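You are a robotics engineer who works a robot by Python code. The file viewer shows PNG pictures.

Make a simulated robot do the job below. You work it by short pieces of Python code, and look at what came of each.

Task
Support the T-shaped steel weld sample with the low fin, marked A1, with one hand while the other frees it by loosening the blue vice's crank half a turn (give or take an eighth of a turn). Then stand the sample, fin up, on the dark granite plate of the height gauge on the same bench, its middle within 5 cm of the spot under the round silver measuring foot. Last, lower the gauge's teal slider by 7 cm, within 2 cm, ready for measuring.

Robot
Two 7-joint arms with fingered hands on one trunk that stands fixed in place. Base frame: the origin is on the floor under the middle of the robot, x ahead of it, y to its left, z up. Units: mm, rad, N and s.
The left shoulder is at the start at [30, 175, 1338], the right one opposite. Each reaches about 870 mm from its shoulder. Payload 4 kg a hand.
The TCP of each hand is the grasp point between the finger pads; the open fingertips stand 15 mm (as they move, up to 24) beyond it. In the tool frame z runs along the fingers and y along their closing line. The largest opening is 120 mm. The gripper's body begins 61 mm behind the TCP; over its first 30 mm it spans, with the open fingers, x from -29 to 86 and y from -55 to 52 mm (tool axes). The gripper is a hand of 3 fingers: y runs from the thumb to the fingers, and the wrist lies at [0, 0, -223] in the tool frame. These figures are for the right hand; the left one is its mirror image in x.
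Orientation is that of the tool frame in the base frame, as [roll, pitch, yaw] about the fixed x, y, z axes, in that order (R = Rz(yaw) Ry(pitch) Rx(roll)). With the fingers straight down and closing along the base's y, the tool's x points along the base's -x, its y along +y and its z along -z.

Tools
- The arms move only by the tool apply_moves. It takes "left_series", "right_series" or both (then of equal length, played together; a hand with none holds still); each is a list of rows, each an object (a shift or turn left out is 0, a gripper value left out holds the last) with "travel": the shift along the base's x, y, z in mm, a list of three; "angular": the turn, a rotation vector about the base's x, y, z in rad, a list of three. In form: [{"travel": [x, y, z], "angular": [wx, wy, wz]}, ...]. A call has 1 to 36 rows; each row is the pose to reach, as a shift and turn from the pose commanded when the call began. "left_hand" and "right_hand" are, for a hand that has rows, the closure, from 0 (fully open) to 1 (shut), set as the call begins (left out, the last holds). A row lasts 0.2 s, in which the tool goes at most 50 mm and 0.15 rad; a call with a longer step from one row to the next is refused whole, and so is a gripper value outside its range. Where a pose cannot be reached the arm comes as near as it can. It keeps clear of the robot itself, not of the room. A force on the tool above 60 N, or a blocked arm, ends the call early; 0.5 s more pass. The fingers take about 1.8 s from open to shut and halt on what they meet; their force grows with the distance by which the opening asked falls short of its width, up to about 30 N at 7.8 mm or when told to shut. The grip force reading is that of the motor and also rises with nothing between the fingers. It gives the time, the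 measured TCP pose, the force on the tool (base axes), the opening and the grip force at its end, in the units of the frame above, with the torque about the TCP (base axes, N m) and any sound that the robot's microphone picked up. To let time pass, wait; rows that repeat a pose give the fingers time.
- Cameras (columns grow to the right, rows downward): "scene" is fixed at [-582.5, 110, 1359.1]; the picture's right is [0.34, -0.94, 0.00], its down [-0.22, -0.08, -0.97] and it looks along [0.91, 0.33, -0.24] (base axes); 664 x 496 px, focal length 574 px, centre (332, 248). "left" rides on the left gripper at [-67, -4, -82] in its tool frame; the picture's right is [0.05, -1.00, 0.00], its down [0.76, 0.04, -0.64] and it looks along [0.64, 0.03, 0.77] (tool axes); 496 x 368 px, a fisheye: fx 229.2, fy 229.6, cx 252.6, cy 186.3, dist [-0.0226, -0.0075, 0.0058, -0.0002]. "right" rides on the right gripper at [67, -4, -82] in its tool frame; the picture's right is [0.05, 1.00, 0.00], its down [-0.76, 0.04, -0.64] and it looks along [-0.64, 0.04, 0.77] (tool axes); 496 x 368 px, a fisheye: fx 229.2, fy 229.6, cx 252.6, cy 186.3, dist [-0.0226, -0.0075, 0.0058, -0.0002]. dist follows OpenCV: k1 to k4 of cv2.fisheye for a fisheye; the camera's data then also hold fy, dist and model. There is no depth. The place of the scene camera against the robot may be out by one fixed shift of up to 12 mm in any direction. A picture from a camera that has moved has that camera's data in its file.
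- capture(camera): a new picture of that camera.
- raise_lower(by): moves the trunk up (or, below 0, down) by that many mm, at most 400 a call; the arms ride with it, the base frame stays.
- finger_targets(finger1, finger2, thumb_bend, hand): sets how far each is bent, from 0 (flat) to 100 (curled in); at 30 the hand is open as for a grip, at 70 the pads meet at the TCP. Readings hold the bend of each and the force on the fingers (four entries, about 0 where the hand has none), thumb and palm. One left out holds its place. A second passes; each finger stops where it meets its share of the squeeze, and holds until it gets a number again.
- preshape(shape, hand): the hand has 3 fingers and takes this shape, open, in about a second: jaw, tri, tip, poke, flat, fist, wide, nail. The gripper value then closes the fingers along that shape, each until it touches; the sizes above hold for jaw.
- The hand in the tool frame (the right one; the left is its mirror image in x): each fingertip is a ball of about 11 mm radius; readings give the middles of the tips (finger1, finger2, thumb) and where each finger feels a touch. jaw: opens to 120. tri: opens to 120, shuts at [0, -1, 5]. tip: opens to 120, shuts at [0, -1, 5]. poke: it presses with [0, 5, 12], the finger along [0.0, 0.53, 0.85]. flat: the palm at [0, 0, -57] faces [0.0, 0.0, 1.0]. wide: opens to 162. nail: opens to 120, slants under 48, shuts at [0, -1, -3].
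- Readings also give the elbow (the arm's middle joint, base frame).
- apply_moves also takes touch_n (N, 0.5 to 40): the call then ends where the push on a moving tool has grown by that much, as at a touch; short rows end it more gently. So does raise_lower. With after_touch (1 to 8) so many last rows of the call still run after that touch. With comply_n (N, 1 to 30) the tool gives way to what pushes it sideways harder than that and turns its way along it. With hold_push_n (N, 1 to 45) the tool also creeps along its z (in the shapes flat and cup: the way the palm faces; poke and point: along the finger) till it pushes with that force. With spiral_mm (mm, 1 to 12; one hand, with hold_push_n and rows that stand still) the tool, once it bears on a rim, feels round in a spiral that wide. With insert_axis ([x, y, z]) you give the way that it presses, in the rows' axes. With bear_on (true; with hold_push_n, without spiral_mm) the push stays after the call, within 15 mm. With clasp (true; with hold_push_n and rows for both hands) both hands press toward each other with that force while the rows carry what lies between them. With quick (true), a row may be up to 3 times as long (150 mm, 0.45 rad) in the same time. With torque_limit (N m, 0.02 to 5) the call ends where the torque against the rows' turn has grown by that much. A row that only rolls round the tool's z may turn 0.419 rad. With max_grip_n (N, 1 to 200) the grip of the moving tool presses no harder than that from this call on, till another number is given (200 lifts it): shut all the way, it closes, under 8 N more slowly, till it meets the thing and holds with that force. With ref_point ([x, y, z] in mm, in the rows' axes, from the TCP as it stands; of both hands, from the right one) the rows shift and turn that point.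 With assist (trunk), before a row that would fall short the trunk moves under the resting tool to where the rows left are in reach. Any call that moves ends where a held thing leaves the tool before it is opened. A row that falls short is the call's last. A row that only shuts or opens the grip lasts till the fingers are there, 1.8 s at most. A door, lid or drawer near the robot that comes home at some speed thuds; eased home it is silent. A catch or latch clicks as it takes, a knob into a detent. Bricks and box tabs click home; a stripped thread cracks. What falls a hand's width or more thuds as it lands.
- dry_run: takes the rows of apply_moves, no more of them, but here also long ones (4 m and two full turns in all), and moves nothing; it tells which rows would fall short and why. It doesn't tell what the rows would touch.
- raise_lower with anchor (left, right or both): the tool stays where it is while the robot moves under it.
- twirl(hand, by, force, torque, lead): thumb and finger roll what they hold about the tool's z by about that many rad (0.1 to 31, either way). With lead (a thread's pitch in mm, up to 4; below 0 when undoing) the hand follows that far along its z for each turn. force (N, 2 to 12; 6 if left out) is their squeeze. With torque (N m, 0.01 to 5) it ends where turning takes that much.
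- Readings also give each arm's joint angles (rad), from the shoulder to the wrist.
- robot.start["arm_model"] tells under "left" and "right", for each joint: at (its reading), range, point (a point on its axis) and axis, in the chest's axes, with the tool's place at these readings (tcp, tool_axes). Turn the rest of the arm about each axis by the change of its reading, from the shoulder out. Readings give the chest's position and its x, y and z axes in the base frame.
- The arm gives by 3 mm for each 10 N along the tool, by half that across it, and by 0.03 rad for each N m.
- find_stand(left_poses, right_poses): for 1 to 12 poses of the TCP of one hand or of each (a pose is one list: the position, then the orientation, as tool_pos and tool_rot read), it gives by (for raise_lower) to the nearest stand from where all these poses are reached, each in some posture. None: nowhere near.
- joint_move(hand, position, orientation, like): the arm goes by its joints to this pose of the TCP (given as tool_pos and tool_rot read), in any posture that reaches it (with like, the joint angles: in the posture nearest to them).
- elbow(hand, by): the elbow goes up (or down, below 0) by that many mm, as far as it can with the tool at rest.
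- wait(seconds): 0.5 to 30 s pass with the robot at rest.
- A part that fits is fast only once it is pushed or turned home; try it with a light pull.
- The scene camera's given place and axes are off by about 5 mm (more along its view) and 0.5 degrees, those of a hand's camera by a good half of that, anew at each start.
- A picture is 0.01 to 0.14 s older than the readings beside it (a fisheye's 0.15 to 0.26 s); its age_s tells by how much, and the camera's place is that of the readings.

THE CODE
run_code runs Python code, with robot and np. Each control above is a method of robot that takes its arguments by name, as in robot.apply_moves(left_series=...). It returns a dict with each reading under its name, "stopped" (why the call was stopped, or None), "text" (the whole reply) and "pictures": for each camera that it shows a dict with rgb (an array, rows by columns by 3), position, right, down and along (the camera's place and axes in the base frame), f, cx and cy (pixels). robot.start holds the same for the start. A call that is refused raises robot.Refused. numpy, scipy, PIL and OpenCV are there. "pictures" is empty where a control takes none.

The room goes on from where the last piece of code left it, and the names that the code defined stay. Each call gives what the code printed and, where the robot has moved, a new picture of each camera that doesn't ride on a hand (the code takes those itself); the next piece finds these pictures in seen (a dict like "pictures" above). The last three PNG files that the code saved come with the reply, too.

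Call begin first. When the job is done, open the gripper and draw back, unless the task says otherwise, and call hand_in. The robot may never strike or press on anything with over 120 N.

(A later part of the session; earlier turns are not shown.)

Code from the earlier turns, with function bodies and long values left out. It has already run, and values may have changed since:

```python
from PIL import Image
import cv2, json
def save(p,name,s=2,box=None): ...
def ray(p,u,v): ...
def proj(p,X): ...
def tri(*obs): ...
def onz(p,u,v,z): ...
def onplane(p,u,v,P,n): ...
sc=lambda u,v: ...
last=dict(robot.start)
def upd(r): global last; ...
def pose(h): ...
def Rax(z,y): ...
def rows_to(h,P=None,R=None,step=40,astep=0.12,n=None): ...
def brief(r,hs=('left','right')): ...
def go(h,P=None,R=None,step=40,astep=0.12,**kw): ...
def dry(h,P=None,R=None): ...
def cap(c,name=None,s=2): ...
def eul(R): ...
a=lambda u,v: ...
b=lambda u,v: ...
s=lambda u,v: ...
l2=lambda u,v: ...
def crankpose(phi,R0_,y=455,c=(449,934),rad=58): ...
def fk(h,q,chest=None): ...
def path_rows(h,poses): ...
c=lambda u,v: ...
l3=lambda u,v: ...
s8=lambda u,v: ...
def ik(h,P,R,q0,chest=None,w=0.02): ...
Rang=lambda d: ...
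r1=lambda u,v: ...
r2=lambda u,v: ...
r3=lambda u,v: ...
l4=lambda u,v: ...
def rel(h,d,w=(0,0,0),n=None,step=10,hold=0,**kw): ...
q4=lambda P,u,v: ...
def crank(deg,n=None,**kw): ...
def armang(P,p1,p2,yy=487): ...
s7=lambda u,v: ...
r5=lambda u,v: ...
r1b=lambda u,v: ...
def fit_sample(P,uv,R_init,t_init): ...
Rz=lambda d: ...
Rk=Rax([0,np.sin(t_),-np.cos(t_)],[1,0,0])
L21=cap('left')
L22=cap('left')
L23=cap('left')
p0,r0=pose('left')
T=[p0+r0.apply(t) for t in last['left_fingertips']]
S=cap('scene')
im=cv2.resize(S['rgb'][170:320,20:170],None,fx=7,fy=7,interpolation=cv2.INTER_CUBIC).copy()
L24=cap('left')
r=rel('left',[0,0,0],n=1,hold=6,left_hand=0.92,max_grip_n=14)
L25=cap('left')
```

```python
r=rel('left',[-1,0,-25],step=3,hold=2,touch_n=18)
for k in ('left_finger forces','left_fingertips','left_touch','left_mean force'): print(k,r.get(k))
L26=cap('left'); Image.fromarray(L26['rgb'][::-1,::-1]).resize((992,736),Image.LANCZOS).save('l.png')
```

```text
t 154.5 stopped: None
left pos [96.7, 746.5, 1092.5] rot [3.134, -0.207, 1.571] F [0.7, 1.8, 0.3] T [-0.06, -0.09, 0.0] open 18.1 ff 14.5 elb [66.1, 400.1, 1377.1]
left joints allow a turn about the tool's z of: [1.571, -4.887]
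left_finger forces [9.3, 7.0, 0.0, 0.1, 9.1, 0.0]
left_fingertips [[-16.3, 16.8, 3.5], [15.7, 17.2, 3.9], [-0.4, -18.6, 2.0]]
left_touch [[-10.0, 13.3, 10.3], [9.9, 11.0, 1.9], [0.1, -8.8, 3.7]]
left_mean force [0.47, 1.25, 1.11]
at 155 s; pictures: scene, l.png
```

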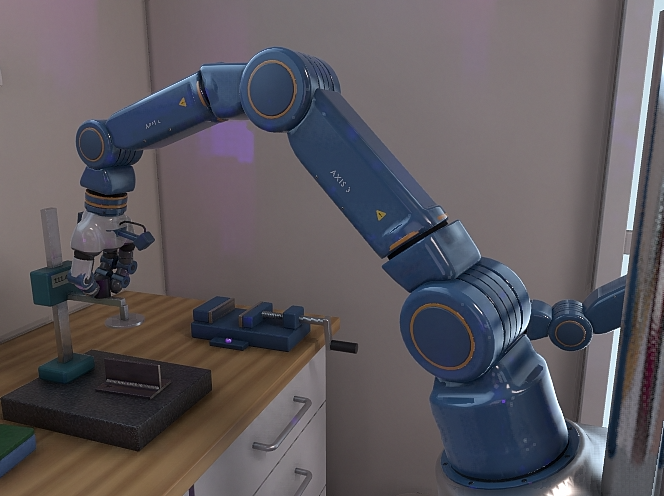

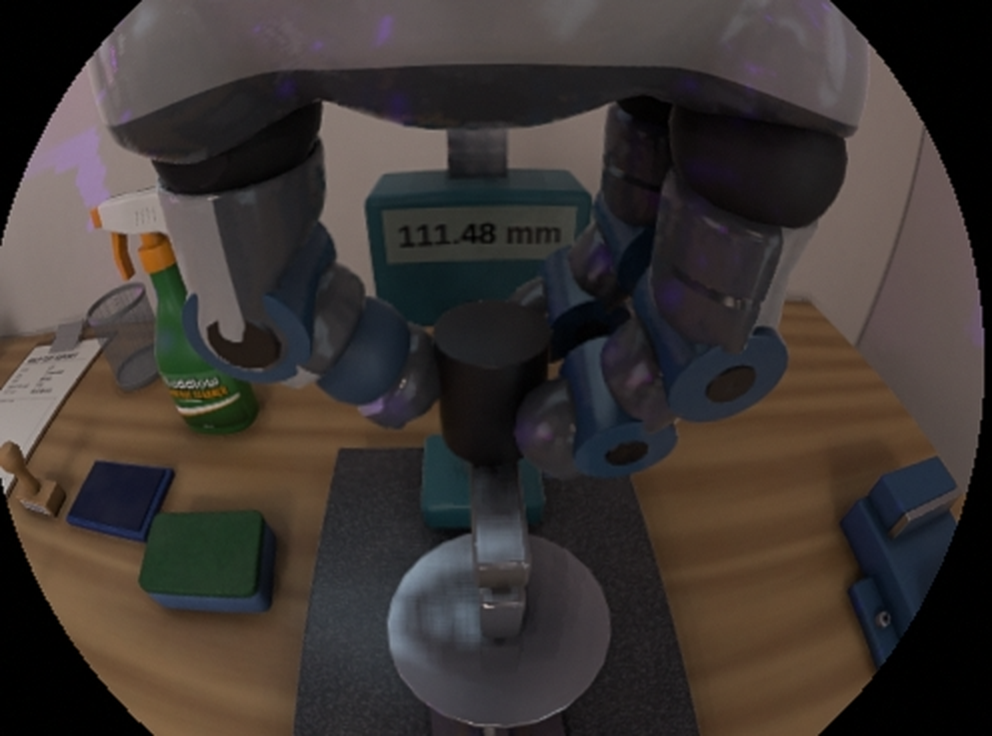

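```python
r=rel('left',[0,0,-45],step=3,hold=2,touch_n=15)
for k in ('left_finger forces','left_mean force'): print(k,r.get(k))
L27=cap('left'); Image.fromarray(L27['rgb'][::-1,::-1]).resize((992,736),Image.LANCZOS).save('l.png')
```

```text
t 158.1 stopped: None
left pos [97.2, 746.0, 1045.2] rot [3.135, -0.207, 1.571] F [0.7, 0.4, 1.4] T [-0.05, -0.07, 0.01] open 18.9 ff 14.1 elb [67.4, 410.6, 1367.9]
left joints allow a turn about the tool's z of: [1.745, -5.061]
left_finger forces [10.0, 7.0, 0.0, 0.1, 10.9, 0.0]
left_mean force [-0.47, 0.82, 1.57]
at 158 s; pictures: scene, l.png
```

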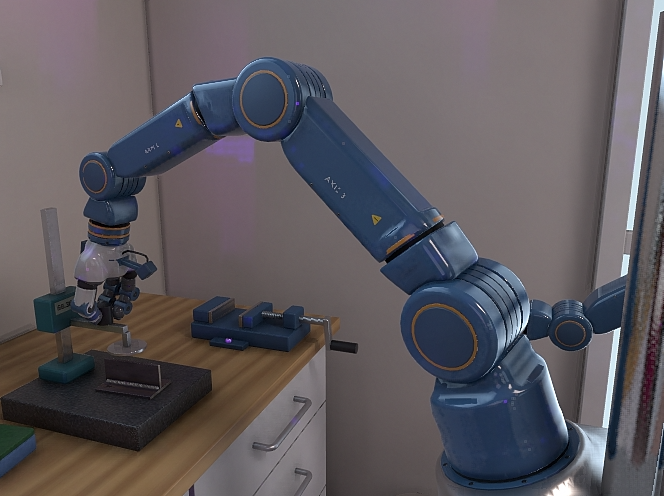

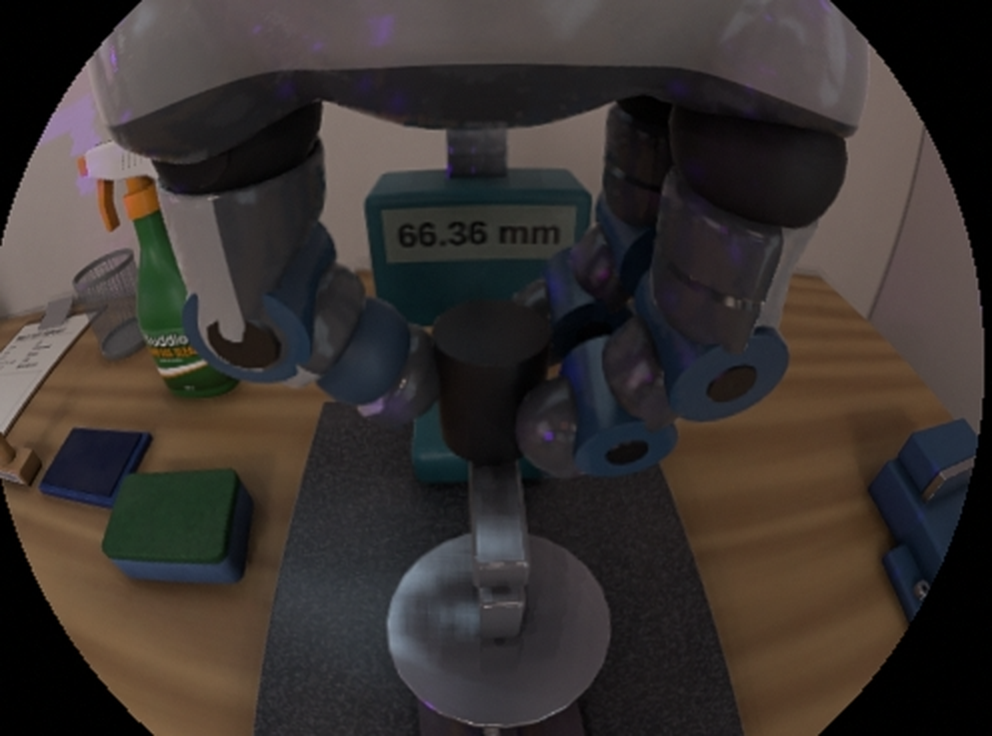

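```python
r=rel('left',[0,0,0],n=1,hold=6,left_hand=0.5); print(r['left_finger forces'])
r=rel('left',[0,-15,70],step=8,touch_n=3)
r=rel('left',[0,-120,50],step=20,left_hand=0.0,max_grip_n=200)
r=upd(robot.wait(seconds=5))
L28=cap('left'); Image.fromarray(L28['rgb'][::-1,::-1]).resize((1488,1104),Image.LANCZOS).save('l.png')
S=cap('scene'); save(S,'s.png',3,(0,180,400,496))
```

```text
t 160.9 stopped: None
left pos [97.5, 746.1, 1044.9] rot [3.137, -0.211, 1.569] F [0.0, 0.3, 0.0] T [-0.03, 0.03, -0.04] open 59.5 ff 0.1 elb [60.3, 409.1, 1365.8]
left joints allow a turn about the tool's z of: [1.745, -5.061]
[0.1, 0.1, 0.0, 0.0, 0.0, 0.0]
t 164.2 stopped: None
left pos [97.5, 732.3, 1115.5] rot [3.137, -0.211, 1.569] F [0.2, 0.6, 0.5] T [0.02, -0.03, -0.01] open 59.5 ff 0.2 elb [58.4, 381.2, 1389.9]
left joints allow a turn about the tool's z of: [1.571, -5.061]
t 166.1 stopped: None
left pos [95.6, 612.8, 1166.0] rot [3.137, -0.213, 1.569] F [-0.2, -0.2, -0.5] T [0.02, -0.01, 0.0] open 119.9 ff 0.1 elb [11.5, 275.2, 1449.2]
left joints allow a turn about the tool's z of: [1.745, -4.363]
at 171 s; pictures: scene, l.png, s.png
```

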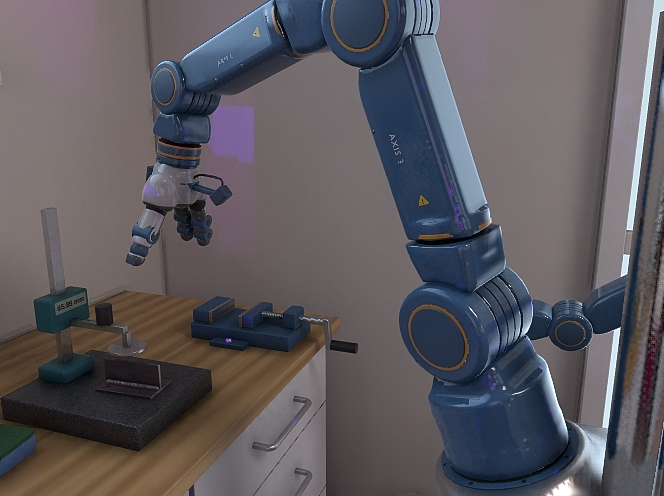

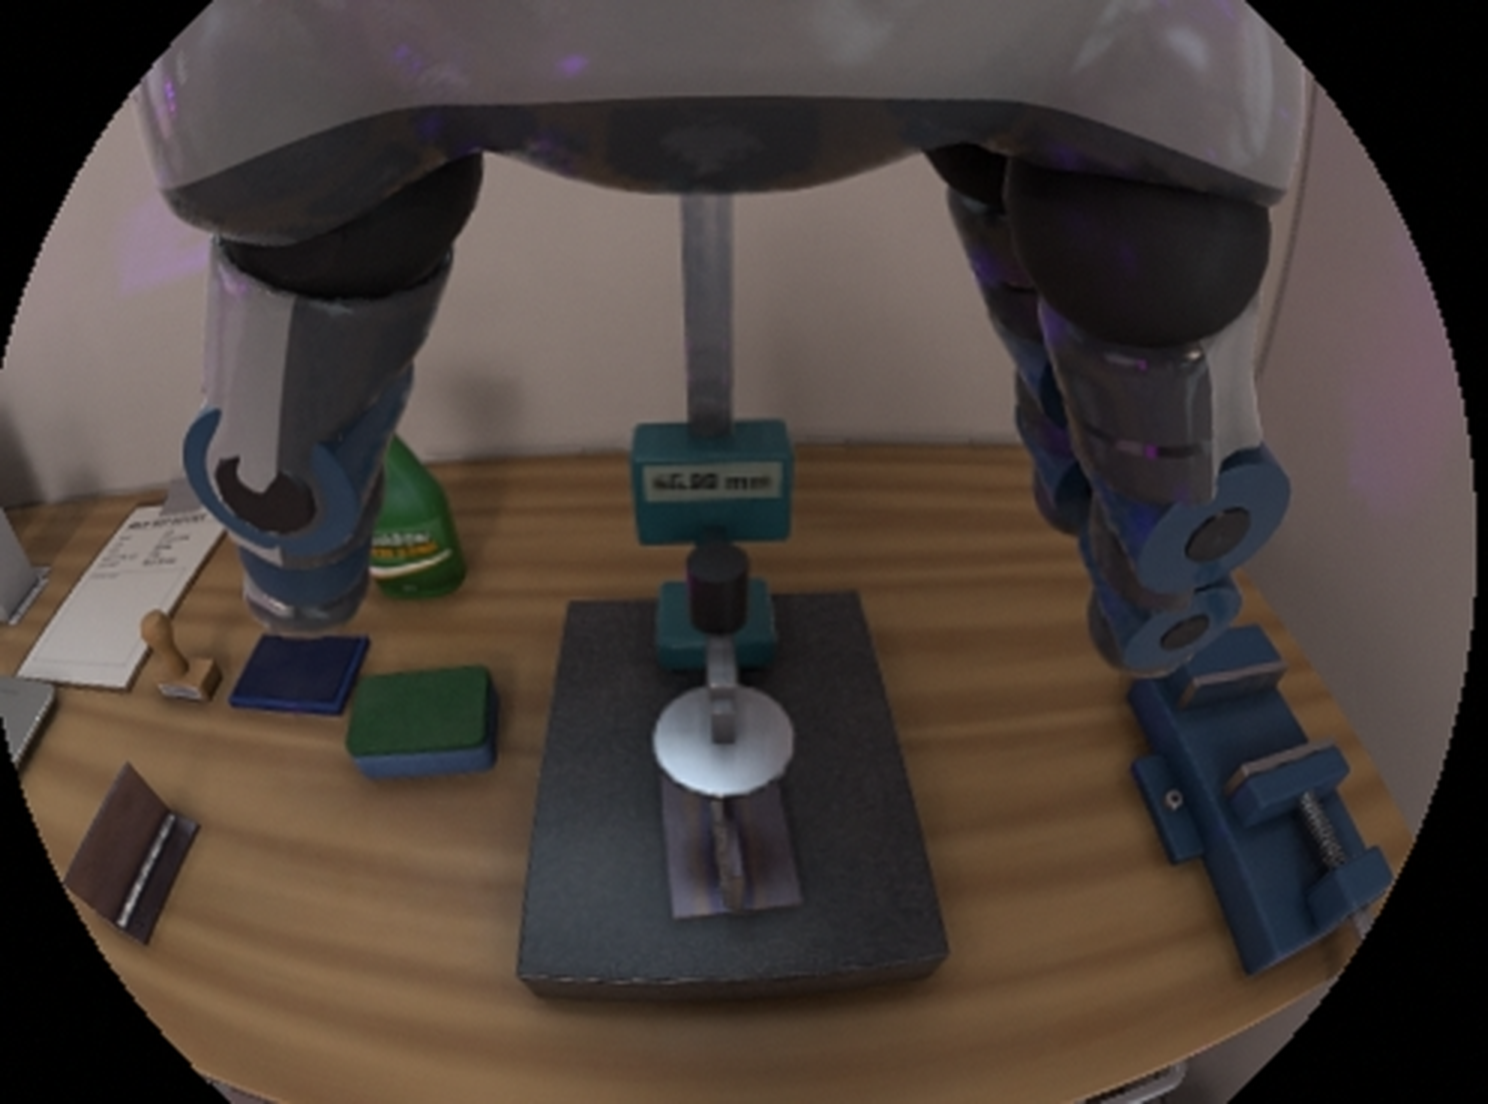

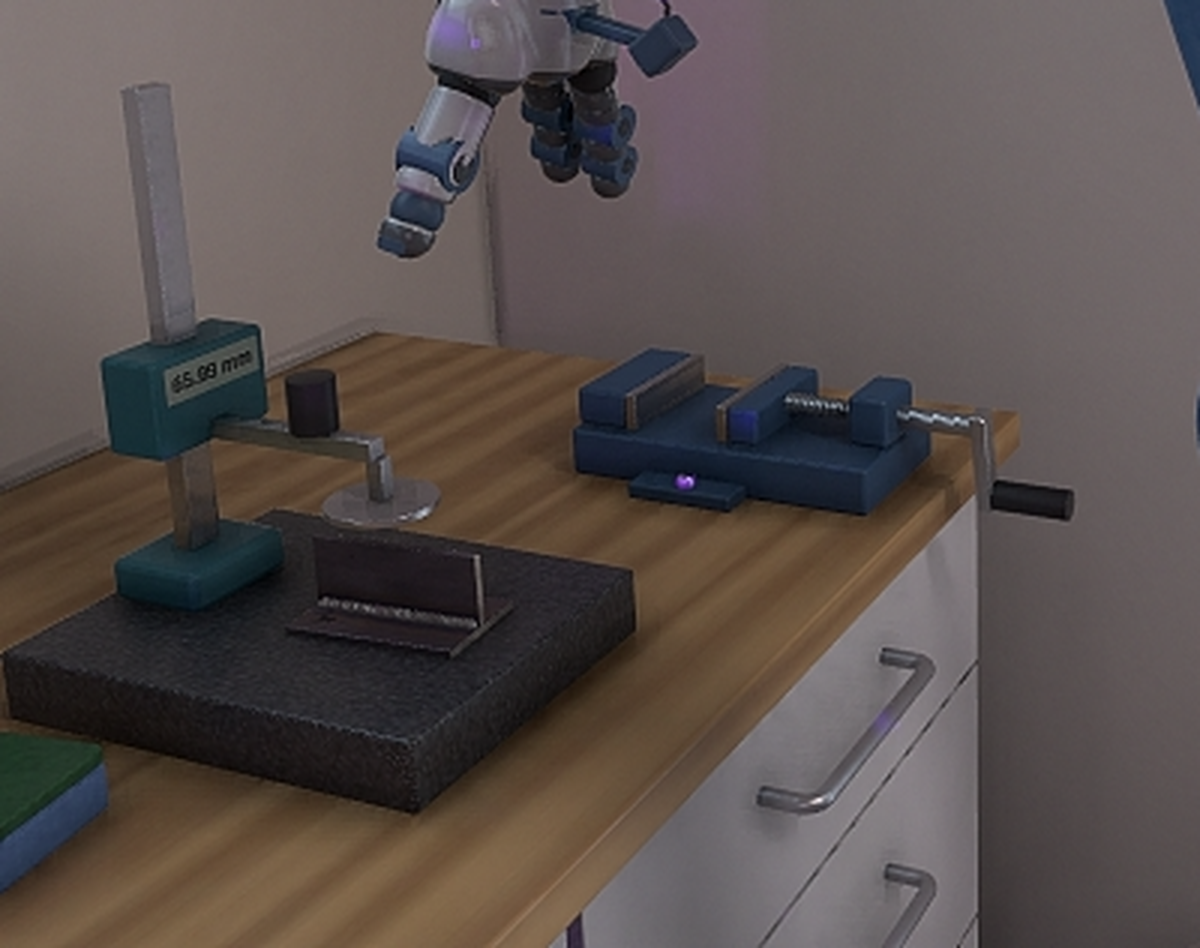

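```python
r=rel('left',[0,-40,20],step=20)
r=upd(robot.wait(seconds=10)); brief(r)
S=cap('scene'); save(S,'s.png',6,(20,270,200,410))
R14=cap('right'); save(R14,'r.png',2)
print(armang(R14,(571,200),(612,278),486))
```

```text
t 172.1 stopped: None
left pos [95.8, 573.0, 1186.0] rot [3.137, -0.211, 1.569] F [-0.2, -0.3, -0.6] T [0.02, -0.01, 0.04] open 119.5 ff 0.0 elb [-1.8, 239.1, 1459.6]
left joints allow a turn about the tool's z of: [2.618, -4.538]
t 182.1 stopped: None
left pos [95.8, 573.3, 1185.9] rot [3.137, -0.211, 1.569] F [0.4, -0.6, 0.6] T [-0.03, 0.03, 0.03] open 119.4 ff 0.0 elb [-1.5, 237.2, 1454.5]
right pos [410.4, 263.9, 1001.4] rot [-1.567, -1.207, -0.006] F [-0.3, -0.5, 0.7] T [0.02, 0.03, 0.02] open 119.1 ff 0.0 elb [357.6, -210.5, 1173.0]
(array([445.596, 486.   , 954.924]), array([461.047, 486.   , 885.613]), np.float64(-167.43335227141318))
at 182 s; pictures: scene, s.png, r.png
```

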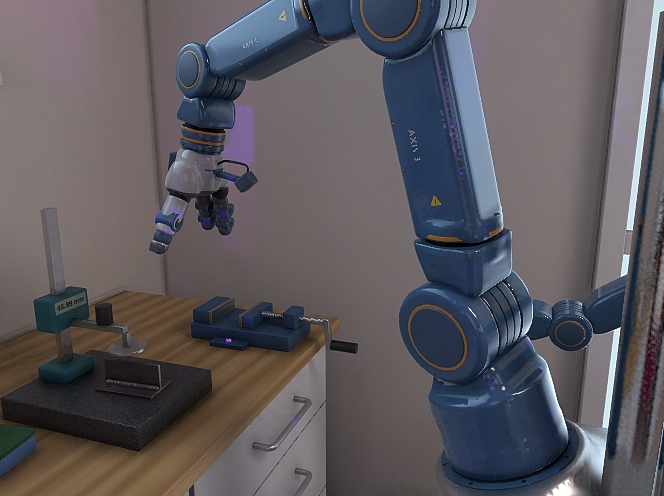

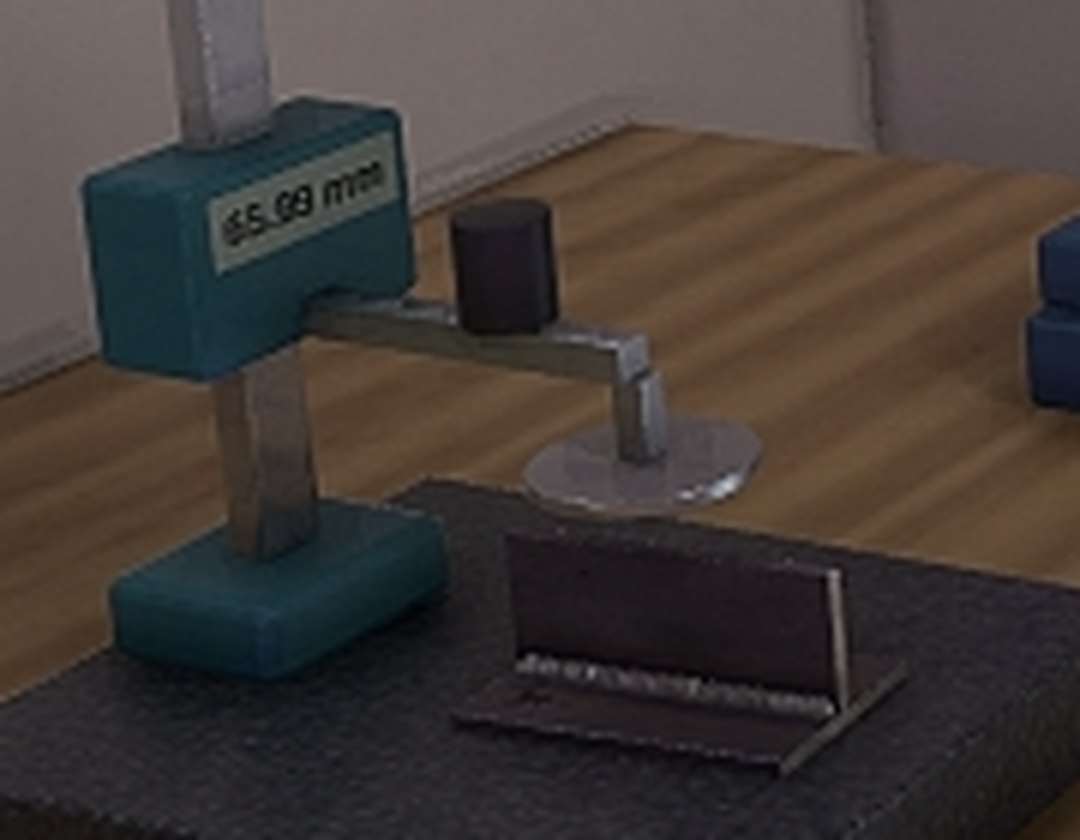

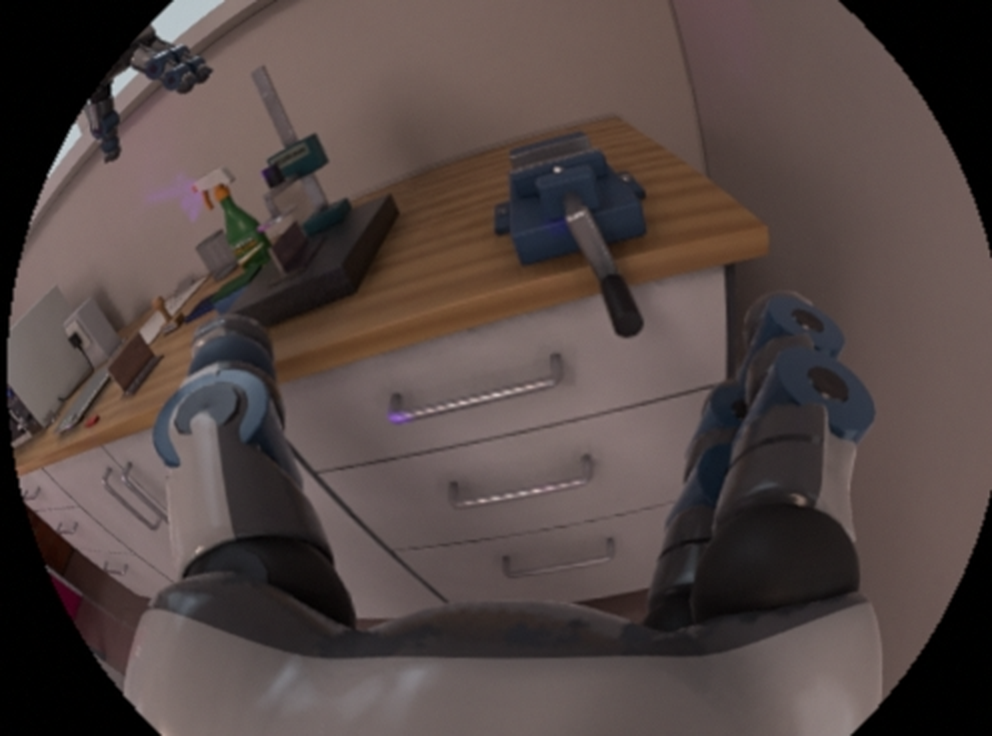

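Request:
hand_in()

```text
Handed in.
```

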